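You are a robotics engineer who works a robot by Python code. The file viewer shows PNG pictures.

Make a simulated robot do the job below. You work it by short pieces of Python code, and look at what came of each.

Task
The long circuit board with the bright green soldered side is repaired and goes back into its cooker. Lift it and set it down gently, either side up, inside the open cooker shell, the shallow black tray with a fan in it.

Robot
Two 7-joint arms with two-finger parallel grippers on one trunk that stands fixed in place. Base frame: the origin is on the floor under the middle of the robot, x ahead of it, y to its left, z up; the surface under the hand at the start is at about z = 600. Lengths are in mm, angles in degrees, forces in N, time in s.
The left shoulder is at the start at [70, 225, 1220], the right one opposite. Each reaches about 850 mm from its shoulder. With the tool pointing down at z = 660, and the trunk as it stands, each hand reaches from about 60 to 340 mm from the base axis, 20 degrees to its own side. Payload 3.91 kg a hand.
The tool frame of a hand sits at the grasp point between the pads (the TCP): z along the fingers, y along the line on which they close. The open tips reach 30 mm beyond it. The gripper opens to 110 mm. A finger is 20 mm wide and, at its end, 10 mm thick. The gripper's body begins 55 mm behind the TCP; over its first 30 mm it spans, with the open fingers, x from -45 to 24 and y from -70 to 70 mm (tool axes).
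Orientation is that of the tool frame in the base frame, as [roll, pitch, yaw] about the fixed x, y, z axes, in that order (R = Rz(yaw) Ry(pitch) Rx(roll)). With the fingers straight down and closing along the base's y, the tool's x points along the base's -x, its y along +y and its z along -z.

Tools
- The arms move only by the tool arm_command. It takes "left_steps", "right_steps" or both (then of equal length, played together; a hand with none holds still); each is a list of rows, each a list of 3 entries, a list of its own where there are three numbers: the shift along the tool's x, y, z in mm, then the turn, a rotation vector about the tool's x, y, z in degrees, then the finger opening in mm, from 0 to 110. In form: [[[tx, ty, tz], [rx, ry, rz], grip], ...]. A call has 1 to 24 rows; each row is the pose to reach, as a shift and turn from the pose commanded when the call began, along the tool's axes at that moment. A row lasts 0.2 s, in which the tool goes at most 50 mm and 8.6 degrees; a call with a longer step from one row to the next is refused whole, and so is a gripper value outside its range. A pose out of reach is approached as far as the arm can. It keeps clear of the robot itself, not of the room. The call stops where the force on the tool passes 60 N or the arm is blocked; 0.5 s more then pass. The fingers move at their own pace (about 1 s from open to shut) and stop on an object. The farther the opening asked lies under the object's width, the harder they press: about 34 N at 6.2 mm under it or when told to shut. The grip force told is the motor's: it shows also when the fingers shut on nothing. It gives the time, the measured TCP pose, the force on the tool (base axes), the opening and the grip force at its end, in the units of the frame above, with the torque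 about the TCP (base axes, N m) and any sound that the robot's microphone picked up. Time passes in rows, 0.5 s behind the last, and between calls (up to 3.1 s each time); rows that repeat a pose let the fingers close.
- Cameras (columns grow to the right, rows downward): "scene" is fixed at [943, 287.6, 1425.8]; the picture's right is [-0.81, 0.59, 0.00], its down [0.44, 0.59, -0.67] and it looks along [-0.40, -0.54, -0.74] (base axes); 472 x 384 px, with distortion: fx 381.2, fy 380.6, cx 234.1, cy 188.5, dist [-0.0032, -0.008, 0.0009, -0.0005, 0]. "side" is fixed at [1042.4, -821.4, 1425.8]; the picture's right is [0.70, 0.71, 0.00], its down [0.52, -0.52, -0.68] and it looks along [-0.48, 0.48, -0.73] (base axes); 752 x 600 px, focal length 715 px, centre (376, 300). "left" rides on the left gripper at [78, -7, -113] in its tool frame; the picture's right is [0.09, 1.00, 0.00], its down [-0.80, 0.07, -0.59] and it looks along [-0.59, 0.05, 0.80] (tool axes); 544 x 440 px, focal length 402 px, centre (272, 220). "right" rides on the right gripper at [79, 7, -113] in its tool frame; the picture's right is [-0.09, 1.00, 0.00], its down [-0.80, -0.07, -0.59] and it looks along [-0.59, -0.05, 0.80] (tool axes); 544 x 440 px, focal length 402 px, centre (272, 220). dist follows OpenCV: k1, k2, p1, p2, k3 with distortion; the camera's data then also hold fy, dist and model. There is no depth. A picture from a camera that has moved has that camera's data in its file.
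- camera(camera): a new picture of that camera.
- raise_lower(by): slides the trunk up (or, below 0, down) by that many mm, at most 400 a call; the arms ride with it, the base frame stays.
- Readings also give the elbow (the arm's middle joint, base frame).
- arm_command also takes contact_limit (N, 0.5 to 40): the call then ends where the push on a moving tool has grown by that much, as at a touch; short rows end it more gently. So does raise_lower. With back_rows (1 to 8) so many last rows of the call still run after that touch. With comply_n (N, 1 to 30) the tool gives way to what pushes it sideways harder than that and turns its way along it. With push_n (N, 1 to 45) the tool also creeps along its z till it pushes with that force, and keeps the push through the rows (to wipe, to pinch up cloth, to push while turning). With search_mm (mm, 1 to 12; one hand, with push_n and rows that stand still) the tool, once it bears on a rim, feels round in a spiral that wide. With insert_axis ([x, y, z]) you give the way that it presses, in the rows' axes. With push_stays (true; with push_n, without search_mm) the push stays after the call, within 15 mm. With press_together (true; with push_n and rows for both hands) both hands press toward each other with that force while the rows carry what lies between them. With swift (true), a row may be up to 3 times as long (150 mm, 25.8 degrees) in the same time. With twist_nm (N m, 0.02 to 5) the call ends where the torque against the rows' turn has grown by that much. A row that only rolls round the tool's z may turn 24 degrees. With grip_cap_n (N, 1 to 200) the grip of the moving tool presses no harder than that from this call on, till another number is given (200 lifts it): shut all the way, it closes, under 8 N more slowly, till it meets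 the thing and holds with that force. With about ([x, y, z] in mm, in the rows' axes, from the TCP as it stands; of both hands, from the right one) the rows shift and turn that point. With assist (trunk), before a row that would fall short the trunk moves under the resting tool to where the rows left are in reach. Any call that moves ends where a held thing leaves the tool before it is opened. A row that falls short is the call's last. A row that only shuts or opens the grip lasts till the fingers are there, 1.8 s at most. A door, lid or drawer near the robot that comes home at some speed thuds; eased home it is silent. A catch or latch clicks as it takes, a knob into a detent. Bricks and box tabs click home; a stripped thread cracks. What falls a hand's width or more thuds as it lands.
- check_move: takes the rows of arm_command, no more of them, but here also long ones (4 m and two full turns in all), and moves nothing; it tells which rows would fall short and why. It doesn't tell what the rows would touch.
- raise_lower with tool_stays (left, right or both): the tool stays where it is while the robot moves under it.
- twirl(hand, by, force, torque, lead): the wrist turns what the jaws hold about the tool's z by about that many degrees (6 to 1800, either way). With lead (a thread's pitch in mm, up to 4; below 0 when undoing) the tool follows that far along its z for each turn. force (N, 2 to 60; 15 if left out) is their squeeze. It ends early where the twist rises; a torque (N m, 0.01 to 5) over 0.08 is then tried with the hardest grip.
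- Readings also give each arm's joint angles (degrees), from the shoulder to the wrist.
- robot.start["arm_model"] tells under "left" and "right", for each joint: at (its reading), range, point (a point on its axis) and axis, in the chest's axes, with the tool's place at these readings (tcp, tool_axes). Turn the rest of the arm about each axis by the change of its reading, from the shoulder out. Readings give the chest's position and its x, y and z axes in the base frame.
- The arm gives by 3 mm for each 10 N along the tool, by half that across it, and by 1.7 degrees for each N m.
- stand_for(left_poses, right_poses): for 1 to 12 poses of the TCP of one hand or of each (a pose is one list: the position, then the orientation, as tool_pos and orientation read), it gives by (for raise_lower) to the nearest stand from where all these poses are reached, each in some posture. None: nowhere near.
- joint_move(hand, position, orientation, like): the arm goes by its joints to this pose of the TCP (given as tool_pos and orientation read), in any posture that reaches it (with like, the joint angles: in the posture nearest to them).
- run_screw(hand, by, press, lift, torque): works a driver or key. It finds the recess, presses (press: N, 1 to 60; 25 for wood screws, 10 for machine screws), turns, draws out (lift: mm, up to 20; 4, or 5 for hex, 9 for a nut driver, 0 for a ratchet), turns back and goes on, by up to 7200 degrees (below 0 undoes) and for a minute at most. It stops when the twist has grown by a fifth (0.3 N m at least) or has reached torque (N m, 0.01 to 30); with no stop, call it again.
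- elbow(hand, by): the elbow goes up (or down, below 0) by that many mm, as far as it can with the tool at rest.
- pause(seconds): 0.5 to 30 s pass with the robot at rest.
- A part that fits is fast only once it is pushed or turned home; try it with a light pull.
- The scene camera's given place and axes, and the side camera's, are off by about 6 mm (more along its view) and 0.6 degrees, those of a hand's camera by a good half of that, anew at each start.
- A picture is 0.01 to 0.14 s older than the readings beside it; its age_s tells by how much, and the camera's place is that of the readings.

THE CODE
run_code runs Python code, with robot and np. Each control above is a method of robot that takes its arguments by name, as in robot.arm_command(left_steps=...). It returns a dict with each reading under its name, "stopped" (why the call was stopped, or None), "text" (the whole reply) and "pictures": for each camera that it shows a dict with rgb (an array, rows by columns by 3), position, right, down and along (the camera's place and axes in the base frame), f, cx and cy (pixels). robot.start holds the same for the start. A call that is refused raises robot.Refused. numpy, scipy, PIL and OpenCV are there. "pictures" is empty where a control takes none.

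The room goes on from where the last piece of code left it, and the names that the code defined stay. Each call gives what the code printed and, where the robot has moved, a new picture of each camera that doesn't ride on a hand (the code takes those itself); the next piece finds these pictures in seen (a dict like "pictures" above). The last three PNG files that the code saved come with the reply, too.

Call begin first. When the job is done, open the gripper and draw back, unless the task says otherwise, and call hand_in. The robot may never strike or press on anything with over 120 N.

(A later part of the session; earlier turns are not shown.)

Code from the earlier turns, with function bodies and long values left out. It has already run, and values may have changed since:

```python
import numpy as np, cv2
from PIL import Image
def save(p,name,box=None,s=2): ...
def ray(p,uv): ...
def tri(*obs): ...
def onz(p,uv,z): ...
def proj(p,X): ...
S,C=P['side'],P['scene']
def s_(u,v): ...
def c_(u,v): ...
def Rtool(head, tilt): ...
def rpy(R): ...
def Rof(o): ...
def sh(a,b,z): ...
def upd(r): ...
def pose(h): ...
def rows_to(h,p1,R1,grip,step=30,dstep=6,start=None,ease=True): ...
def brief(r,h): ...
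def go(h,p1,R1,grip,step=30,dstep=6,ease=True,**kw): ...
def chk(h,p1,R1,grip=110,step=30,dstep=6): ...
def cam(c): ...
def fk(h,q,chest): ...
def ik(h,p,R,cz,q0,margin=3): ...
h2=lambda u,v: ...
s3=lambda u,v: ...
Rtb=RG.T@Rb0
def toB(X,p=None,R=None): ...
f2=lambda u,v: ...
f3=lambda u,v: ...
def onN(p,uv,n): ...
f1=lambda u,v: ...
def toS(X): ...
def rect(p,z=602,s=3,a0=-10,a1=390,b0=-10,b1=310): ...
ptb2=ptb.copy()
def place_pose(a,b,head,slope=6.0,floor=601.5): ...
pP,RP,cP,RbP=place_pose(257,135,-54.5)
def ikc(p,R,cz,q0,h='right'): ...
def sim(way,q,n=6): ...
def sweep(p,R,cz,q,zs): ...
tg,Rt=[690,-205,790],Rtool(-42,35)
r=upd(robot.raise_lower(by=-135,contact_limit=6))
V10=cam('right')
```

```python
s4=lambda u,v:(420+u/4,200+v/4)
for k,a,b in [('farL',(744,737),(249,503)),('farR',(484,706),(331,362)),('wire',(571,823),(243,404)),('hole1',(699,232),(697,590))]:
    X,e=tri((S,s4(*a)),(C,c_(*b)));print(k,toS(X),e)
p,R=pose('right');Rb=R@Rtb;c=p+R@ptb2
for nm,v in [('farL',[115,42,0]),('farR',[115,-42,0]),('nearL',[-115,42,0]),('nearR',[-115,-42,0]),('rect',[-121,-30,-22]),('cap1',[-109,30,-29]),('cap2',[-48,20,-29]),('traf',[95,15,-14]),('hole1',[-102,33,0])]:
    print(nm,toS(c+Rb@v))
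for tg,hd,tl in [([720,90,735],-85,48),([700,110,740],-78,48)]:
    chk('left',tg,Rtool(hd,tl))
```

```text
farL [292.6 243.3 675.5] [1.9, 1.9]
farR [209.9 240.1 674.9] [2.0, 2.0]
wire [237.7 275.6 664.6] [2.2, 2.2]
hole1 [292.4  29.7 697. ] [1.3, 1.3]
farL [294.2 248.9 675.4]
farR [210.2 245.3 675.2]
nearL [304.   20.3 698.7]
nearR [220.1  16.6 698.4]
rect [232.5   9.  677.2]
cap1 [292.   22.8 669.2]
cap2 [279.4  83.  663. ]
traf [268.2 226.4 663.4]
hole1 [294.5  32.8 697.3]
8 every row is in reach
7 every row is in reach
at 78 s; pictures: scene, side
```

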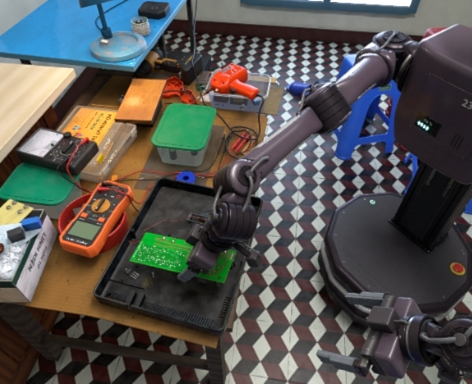

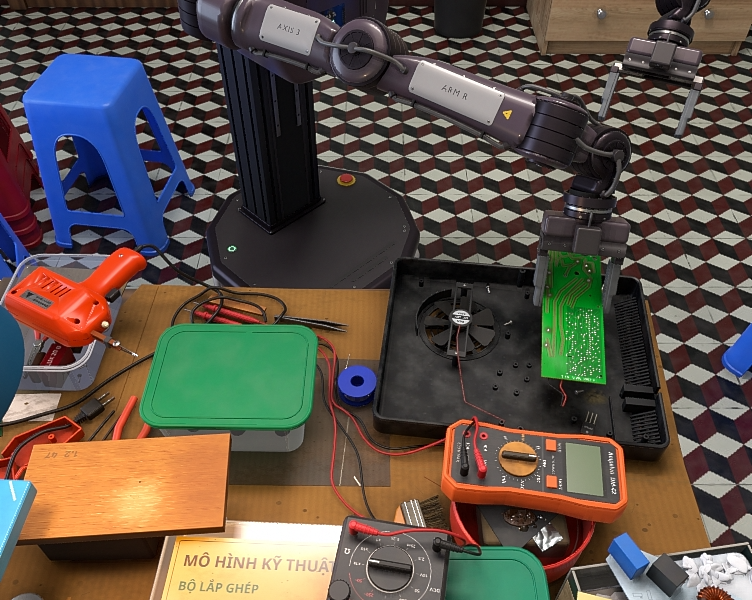

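```python
pP,RP,cP,RbP=place_pose(256,143,-52.5)
print(pP,rpy(RP))
r=chk('right',pP+[0,0,61],RP,72,step=3,dstep=1)
r2=chk('right',pP+[0,0,35],RP,72,step=3,dstep=1)
if 'every row' in r['text']:
    go('right',pP+[0,0,61],RP,72,step=3,dstep=1)
    r=upd(robot.raise_lower(by=-40,contact_limit=3));brief(r,'right')
    chk('right',pP+[0,0,-5],RP,72,step=3,dstep=1)
save(cam('side'),'b.png',(420,200,700,480),4)
save(cam('scene'),'c.png',(80,160,300,350),5)
```

```text
[ 750.7910057  -143.8111941   641.05905296] [180.0, 29.1, 127.5]
7 every row is in reach
13 every row is in reach
t 80.0 stopped None {'tool_pos': [751.6, -144.6, 699.6], 'orientation': [-179.8, 29.2, 127.3], 'contact_force': [0.4, -0.1, -1.6], 'torque': [-0.02, -0.02, 0.01], 'width': 81.7, 'finger_force': 20.5, 'joint angles': [79.3, -4.8, -34.7, 17.9, -41.0, -80.8, 109.7], 'elbow': [366.6, -186.2, 889.9]} chest [5.5, 1.4, 928.0]
   ["right joints allow a turn about the tool's z of: [140.0, -280.0]"]
t 83.2 stopped None {'tool_pos': [751.1, -145.6, 661.4], 'orientation': [-179.8, 29.2, 127.2], 'contact_force': [-0.9, 0.4, -2.3], 'torque': [0.02, 0.01, 0.01], 'width': 81.7, 'finger_force': 20.2, 'joint angles': [78.7, -4.5, -33.8, 19.4, -40.2, -81.9, 108.7], 'elbow': [368.9, -189.0, 843.3]} chest [5.4, 0.5, 884.8]
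12 every row is in reach
at 83 s; pictures: scene, side, b.png, c.png
```

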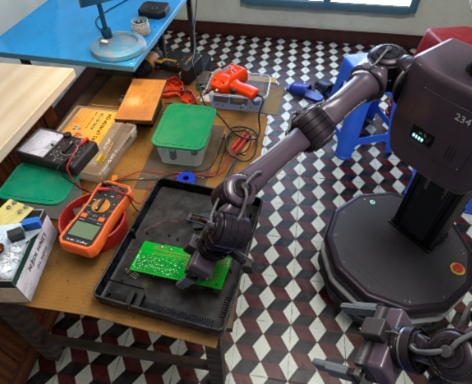

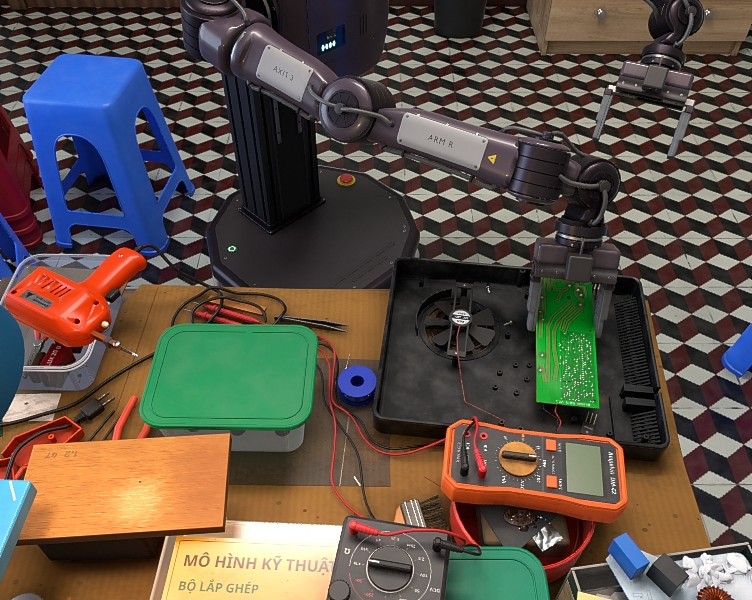

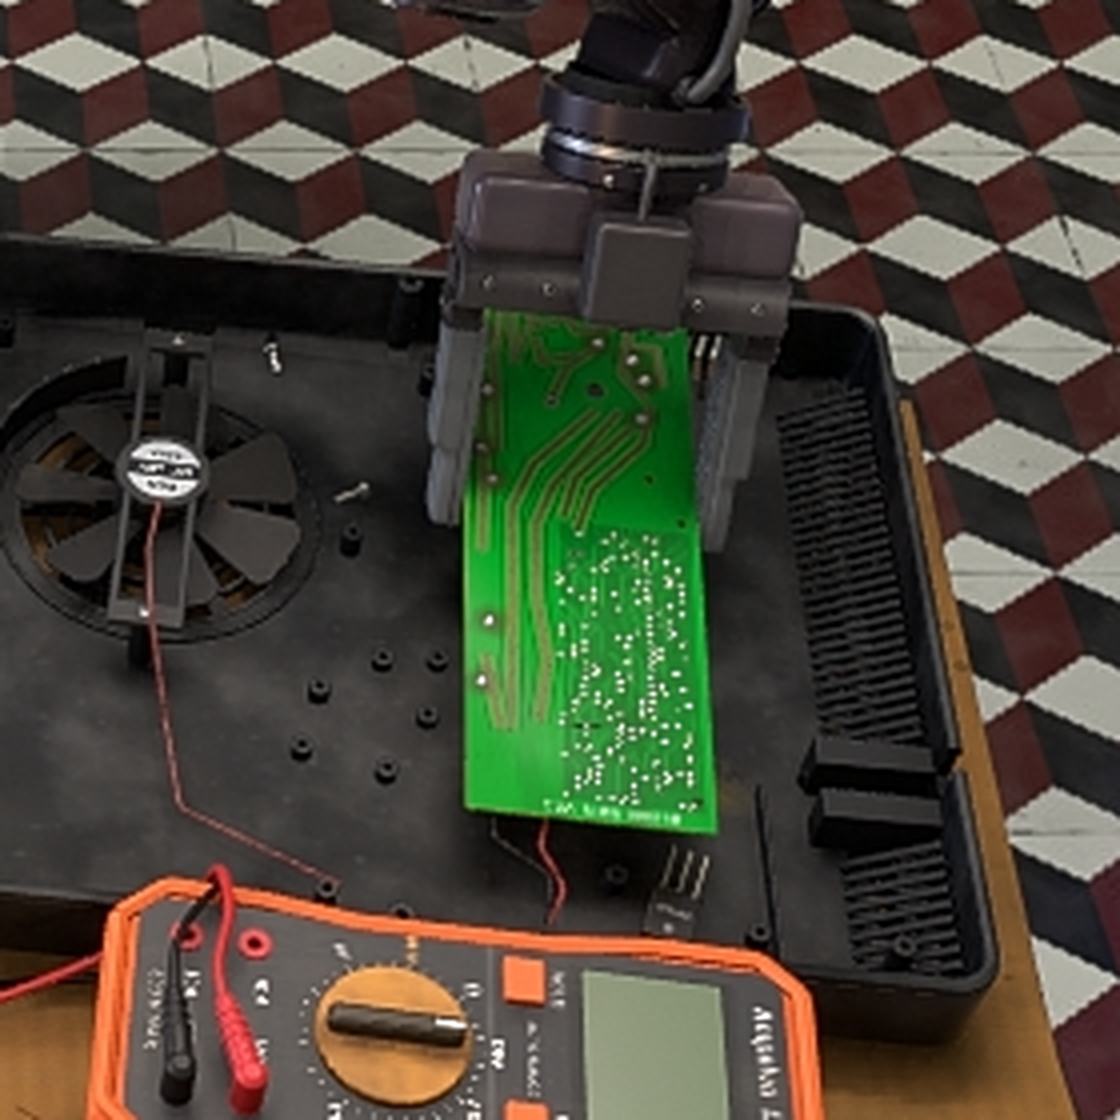

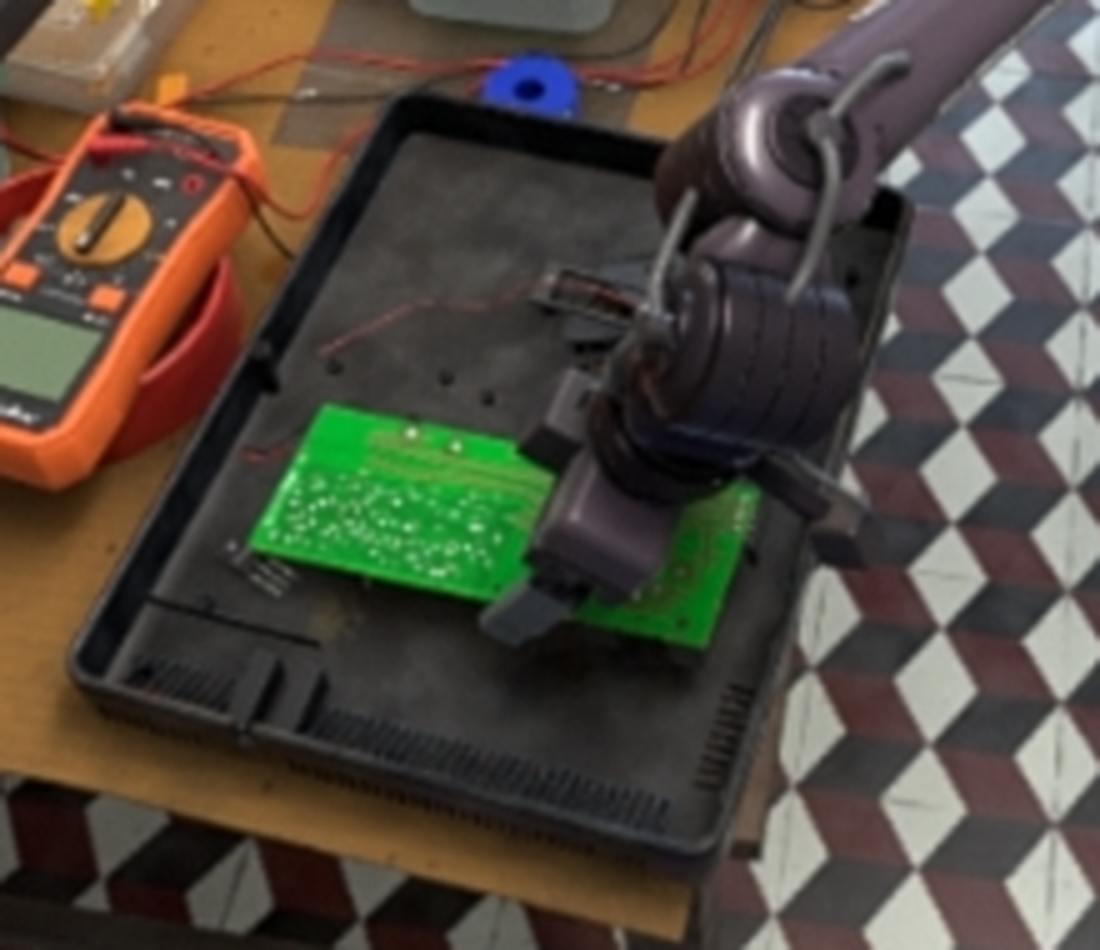

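```python
p,R=pose('right')
r=go('right',p+[0,0,-24],R,72,step=1.001,ease=False,contact_limit=2.0)
r=upd(robot.pause(seconds=1.5));brief(r,'right')
V11=cam('right');save(V11,'a.png',None,2)
save(cam('side'),'b.png',(420,200,700,480),4)
save(cam('scene'),'c.png',(80,160,300,350),5)
```

```text
t 88.3 stopped stopped in row 23 (right hand): the force on the tool changed by as much as was asked; the commanded pose now lies on the row's line, as far along as the tool got {'tool_pos': [751.2, -144.9, 641.6], 'orientation': [-179.8, 29.1, 127.4], 'contact_force': [-0.6, 0.3, 0.3], 'torque': [0.03, 0.01, -0.02], 'width': 81.7, 'finger_force': 19.8, 'joint angles': [77.5, -4.8, -35.5, 18.2, -37.2, -79.5, 106.9], 'elbow': [365.0, -189.6, 835.3]} chest [5.1, 0.5, 884.9]
   ["right joints allow a turn about the tool's z of: [130.0, -280.0]", "stopped in row 23 (right hand): the force on the tool changed by as much as was asked; the commanded pose now lies on the row's line, as far along as the tool got"]
t 89.8 stopped None {'tool_pos': [751.2, -144.8, 641.6], 'orientation': [-179.8, 29.2, 127.4], 'contact_force': [-1.0, -1.2, 0.6], 'mean force': [-0.17, -0.33, 0.03], 'torque': [0.02, -0.01, 0.0], 'width': 81.7, 'finger_force': 21.0, 'joint angles': [77.5, -4.8, -35.6, 18.3, -37.2, -79.5, 106.9], 'elbow': [365.0, -189.6, 835.3]} chest [5.2, 0.5, 884.8]
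at 90 s; pictures: scene, side, a.png, b.png, c.png
```

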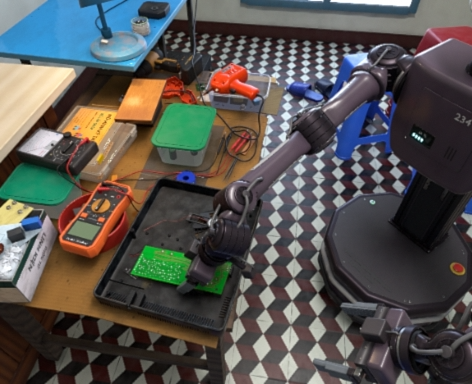

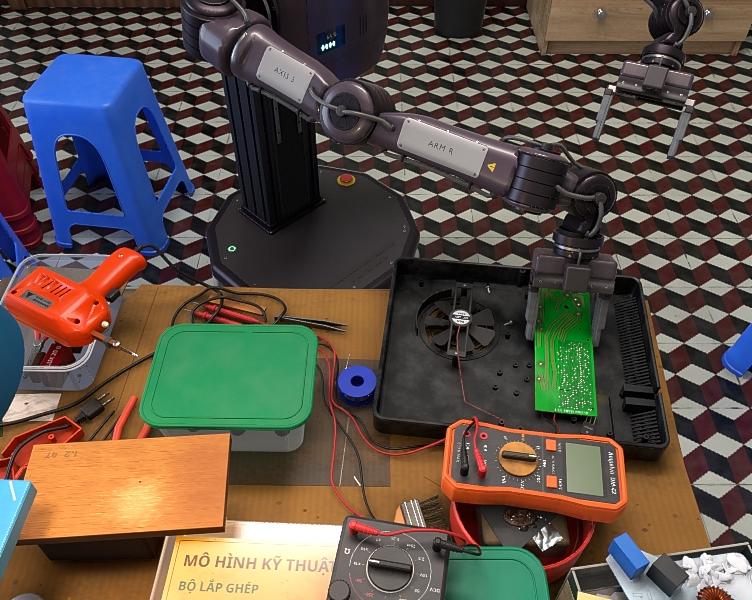

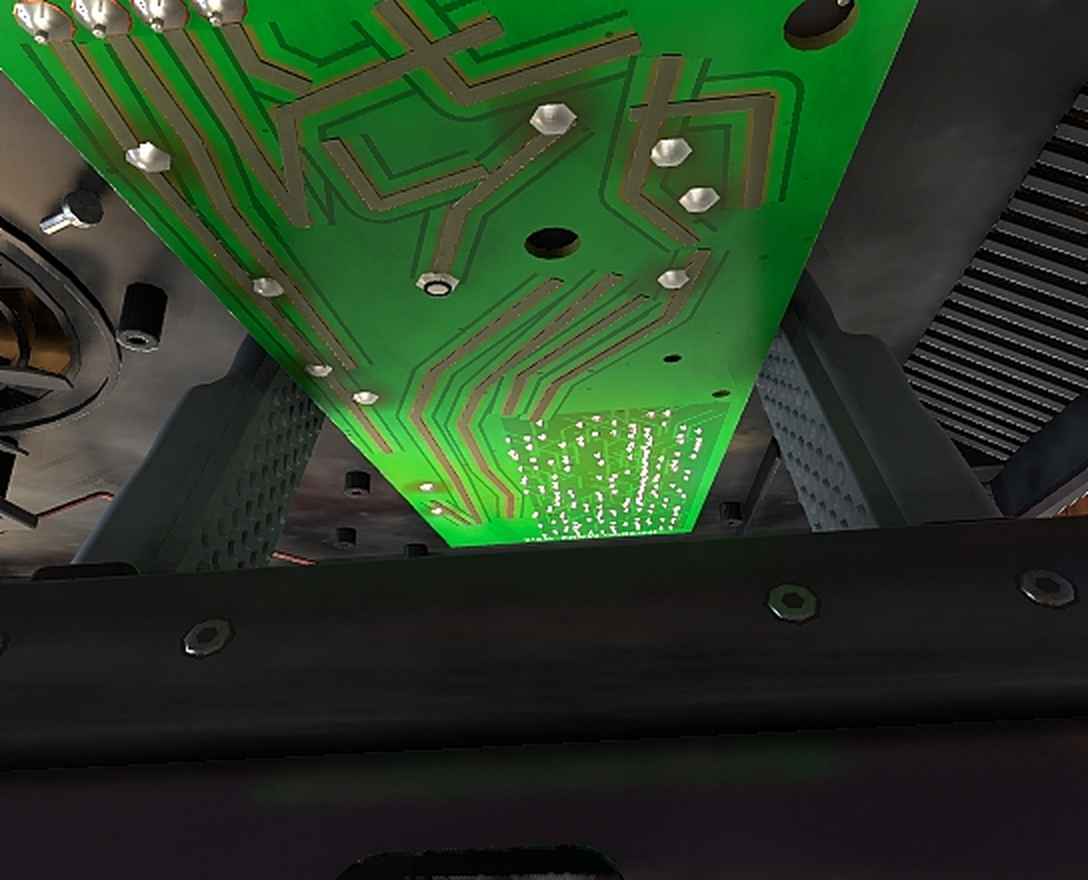

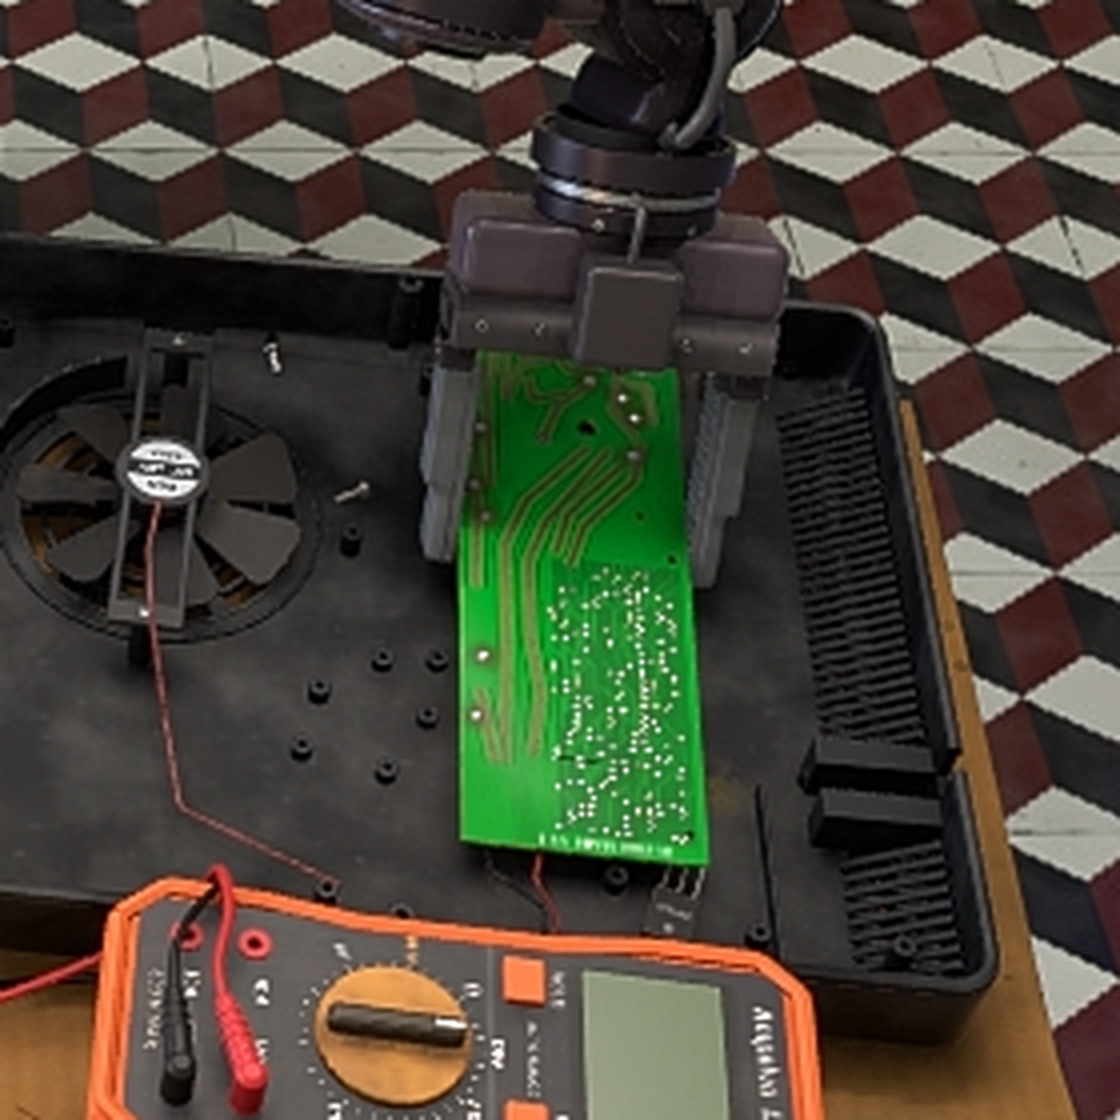

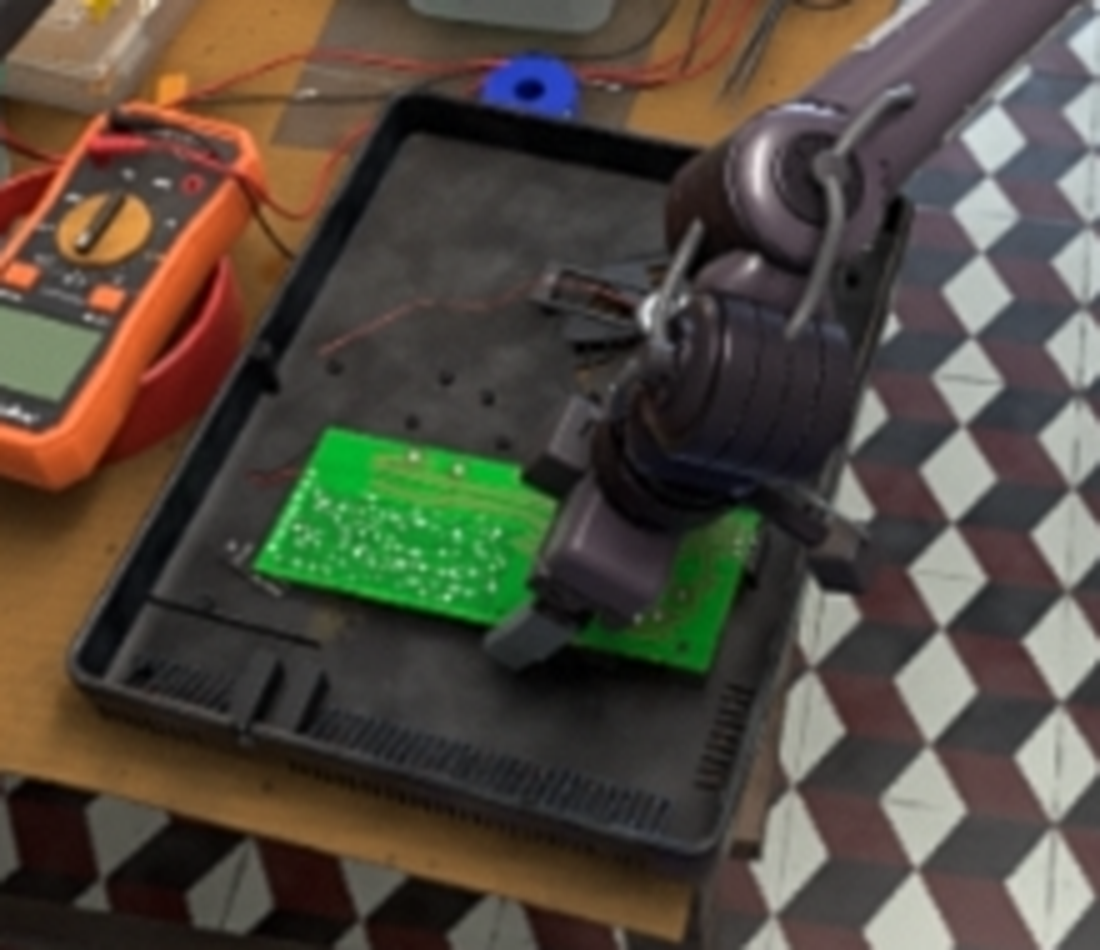

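```python
rows=[[[0,0,0],[0,0,0],g] for g in [78,81,84,87,90,94,98,102,102,102]]
r=upd(robot.arm_command(right_steps=rows));brief(r,'right')
V12=cam('right');save(V12,'a.png',None,2)
save(cam('side'),'b.png',(420,200,700,480),4)
```

```text
t 92.5 stopped None {'tool_pos': [750.7, -144.8, 641.5], 'orientation': [-179.8, 29.1, 127.4], 'contact_force': [-0.1, 1.0, -0.8], 'mean force': [0.16, 0.1, -0.07], 'torque': [0.02, -0.01, -0.03], 'width': 102.0, 'finger_force': 0.1, 'joint angles': [77.4, -4.8, -35.5, 18.4, -37.4, -79.7, 107.2], 'elbow': [364.4, -187.3, 835.8]} chest [5.2, 0.5, 884.8]
   ["right joints allow a turn about the tool's z of: [130.0, -280.0]"]
at 93 s; pictures: scene, side, a.png, b.png
```

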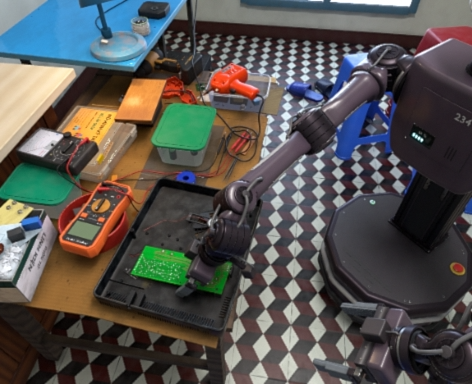

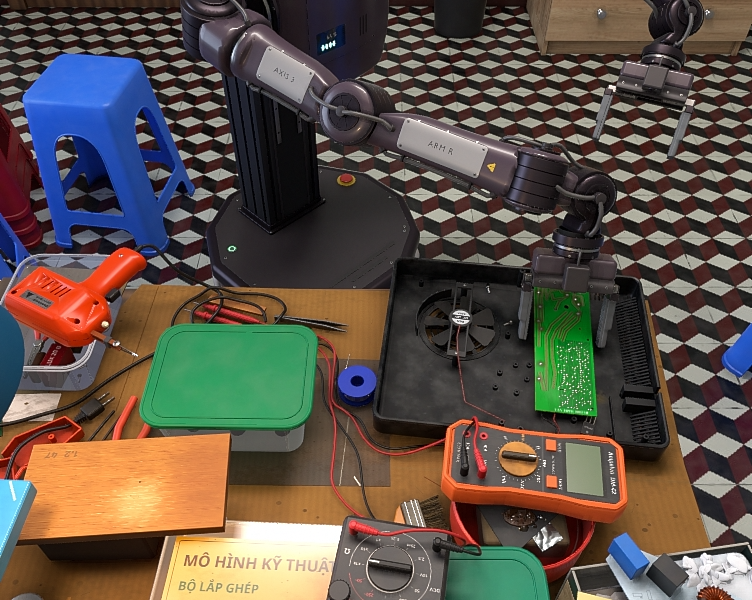

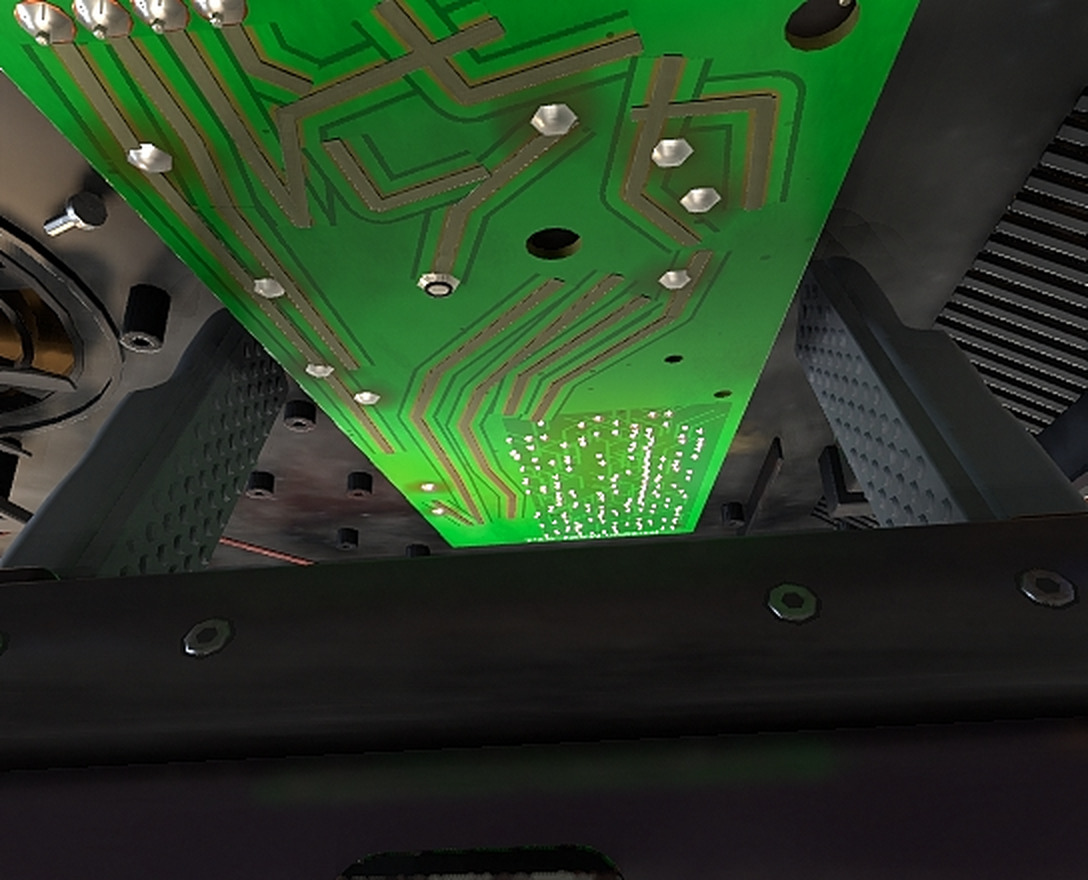

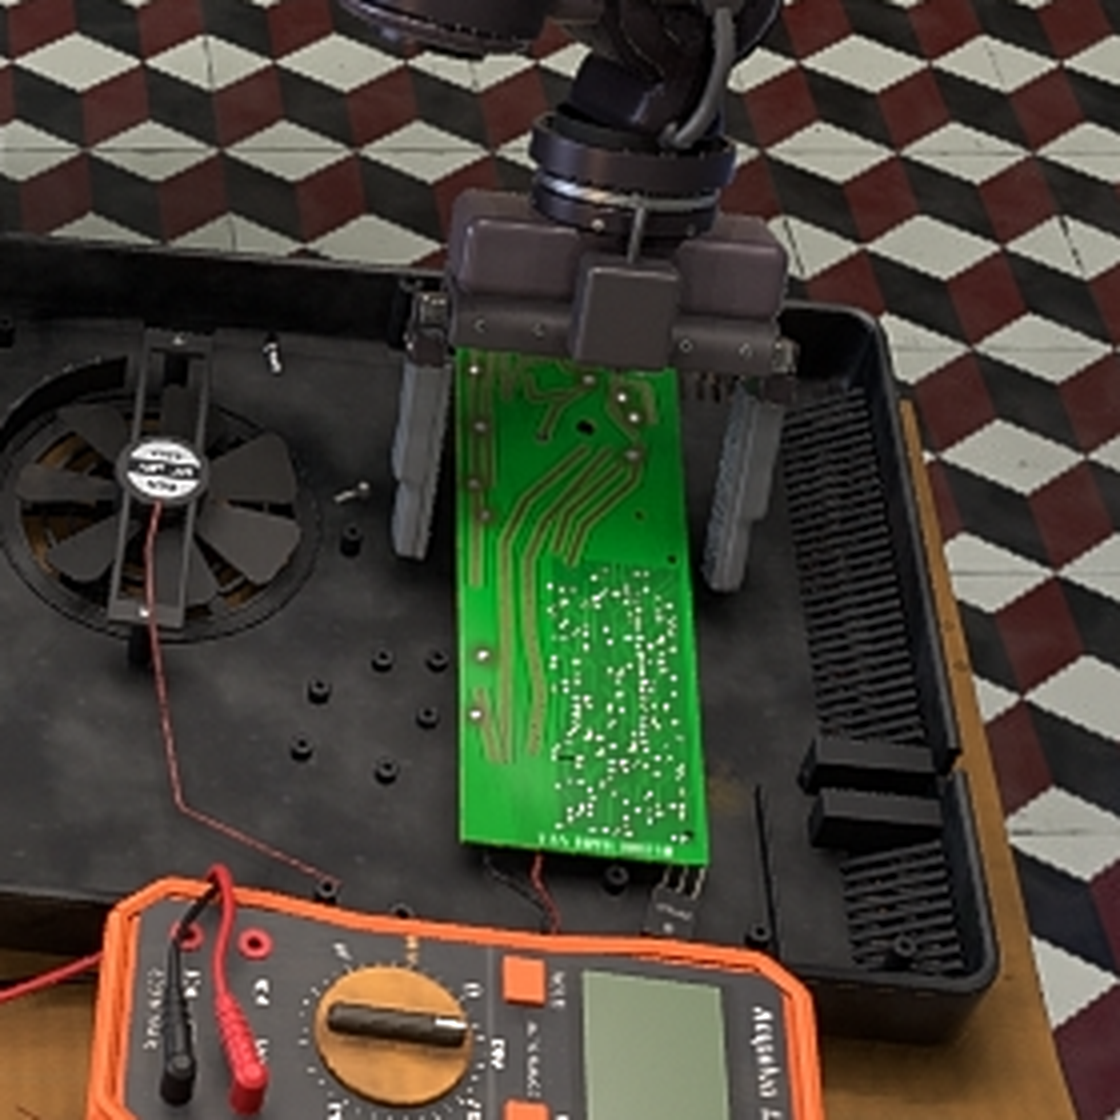

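```python
r=upd(robot.raise_lower(by=45,contact_limit=4));brief(r,'right')
if not r['stopped']:
    r=upd(robot.raise_lower(by=150));brief(r,'right')
    p,R=pose('right')
    tg,Rt=[640,-110,850],Rtool(-48,20)
    r=chk('right',tg,Rt,110,step=20)
    if 'every row' in r['text']: go('right',tg,Rt,110,step=20)
r=upd(robot.pause(seconds=2))
V13=cam('right');im=V13['rgb'][::-1,::-1].copy();save(im,'a.png',None,2)
S2=cam('side');C2=cam('scene')
save(S2,'b.png',(360,220,700,480),3.5)
save(C2,'c.png',(80,160,300,350),5)
```

```text
t 96.1 stopped None {'tool_pos': [751.5, -144.8, 686.0], 'orientation': [-179.7, 29.2, 127.3], 'contact_force': [0.7, -0.1, -0.1], 'torque': [0.03, -0.02, 0.04], 'width': 102.0, 'finger_force': 0.0, 'joint angles': [77.2, -4.8, -35.4, 18.5, -36.5, -79.7, 106.4], 'elbow': [364.0, -189.5, 881.7]} chest [5.8, 1.3, 931.4]
t 98.5 stopped None {'tool_pos': [752.8, -144.2, 835.9], 'orientation': [-179.7, 29.1, 127.4], 'contact_force': [0.6, -0.1, 0.2], 'torque': [0.01, 0.03, 0.01], 'width': 102.0, 'finger_force': 0.0, 'joint angles': [77.1, -4.7, -35.3, 19.0, -37.3, -80.0, 107.0], 'elbow': [361.3, -191.2, 1030.1]} chest [6.6, 1.0, 1080.5]
9 every row is in reach
t 100.7 stopped None {'tool_pos': [637.6, -110.8, 850.4], 'orientation': [179.6, 20.1, 132.1], 'contact_force': [0.2, 0.2, -0.4], 'torque': [-0.02, 0.0, 0.01], 'width': 109.8, 'finger_force': 0.0, 'joint angles': [47.6, -10.6, -3.4, 68.7, -56.1, -115.8, 108.7], 'elbow': [298.7, -168.9, 895.1]} chest [5.5, 1.7, 1080.1]
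   ["right joints allow a turn about the tool's z of: [140.0, -50.0]"]
at 103 s; pictures: scene, side, a.png, b.png, c.png
```

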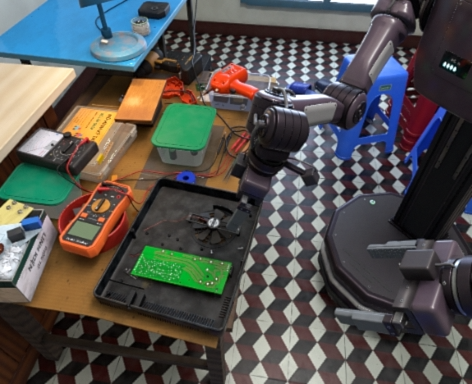

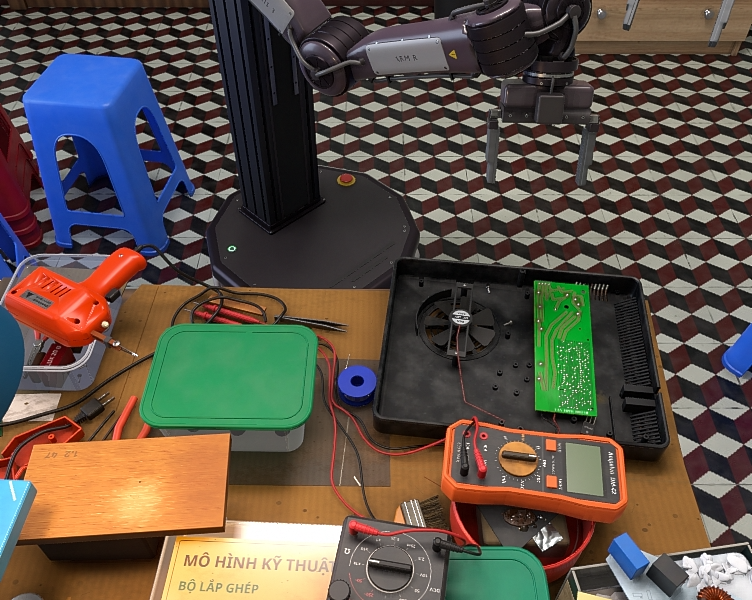

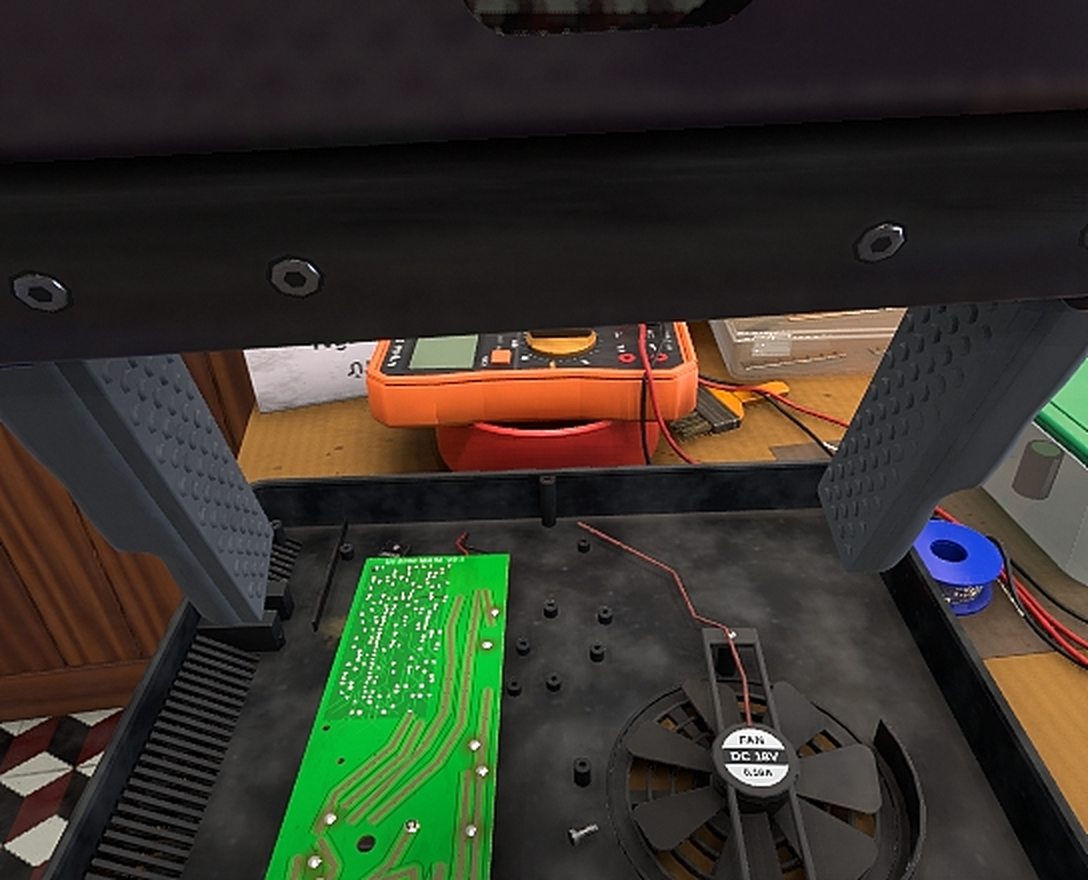

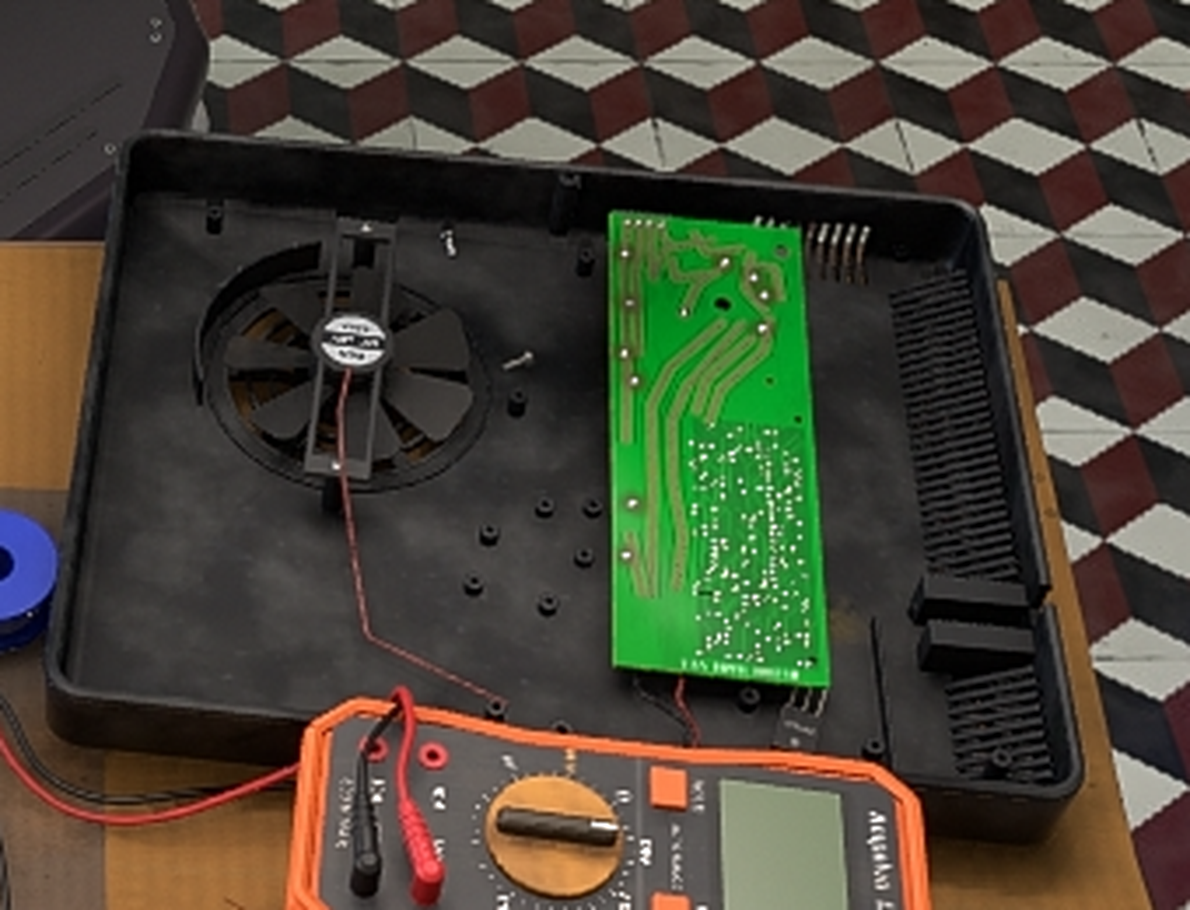

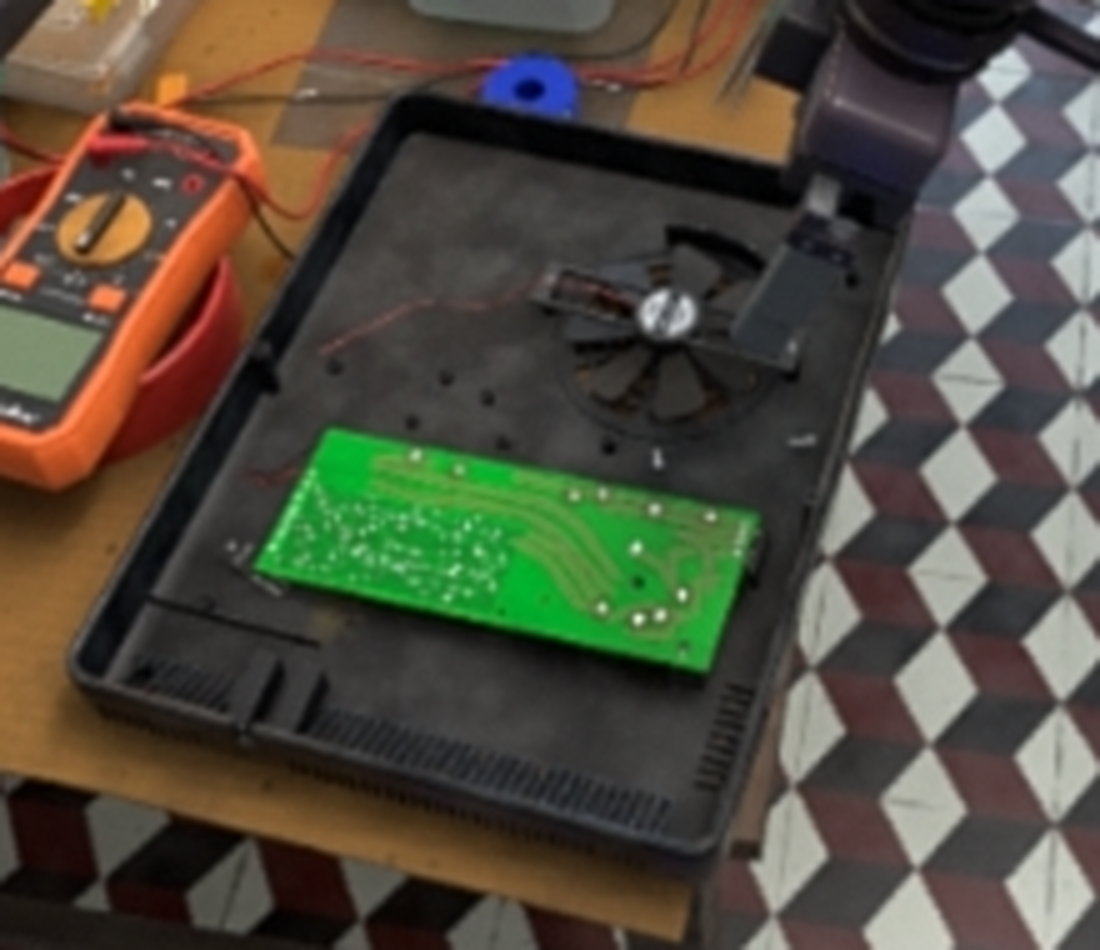

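```python
s5=lambda u,v:(360+u/3.5,220+v/3.5)
for k,a,b in [('nearR',(609,211),(760,514)),('nearL',(803,227),(709,672)),('farL',(830,688),(256,569)),('farR',(612,666),(330,428))]:
    X,e=tri((S2,s5(*a)),(C2,c_(*b)));print(k,toS(X),e)
def nrm(x):
    g=cv2.GaussianBlur(x.astype(np.float32),(0,0),1.2);return g/g[250:].mean((0,1))*100
d=np.abs(nrm(S2['rgb'])-nrm(S['rgb'])).max(2)
Image.fromarray(np.clip(d*4,0,255).astype(np.uint8)).resize((1128,900)).save('a.png')
```

```text
nearR [213.6  24.3 635.5] [1.8, 1.8]
nearL [298.   24.4 635.7] [1.6, 1.6]
farL [294.1 252.4 614.9] [2.0, 2.0]
farR [211.  251.7 614.8] [2.5, 2.5]
at 103 s; pictures: a.png
```

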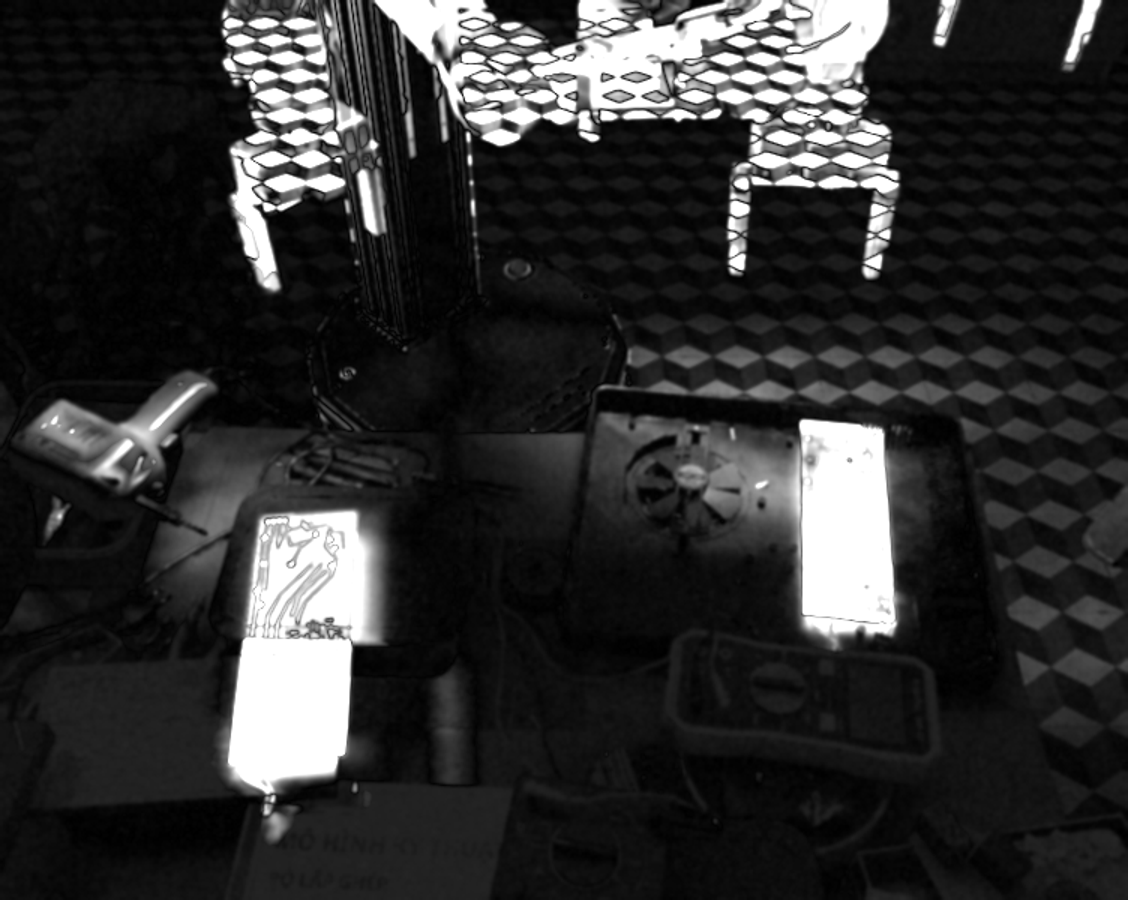

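Request:
hand_in()

```text
Handed in.
```

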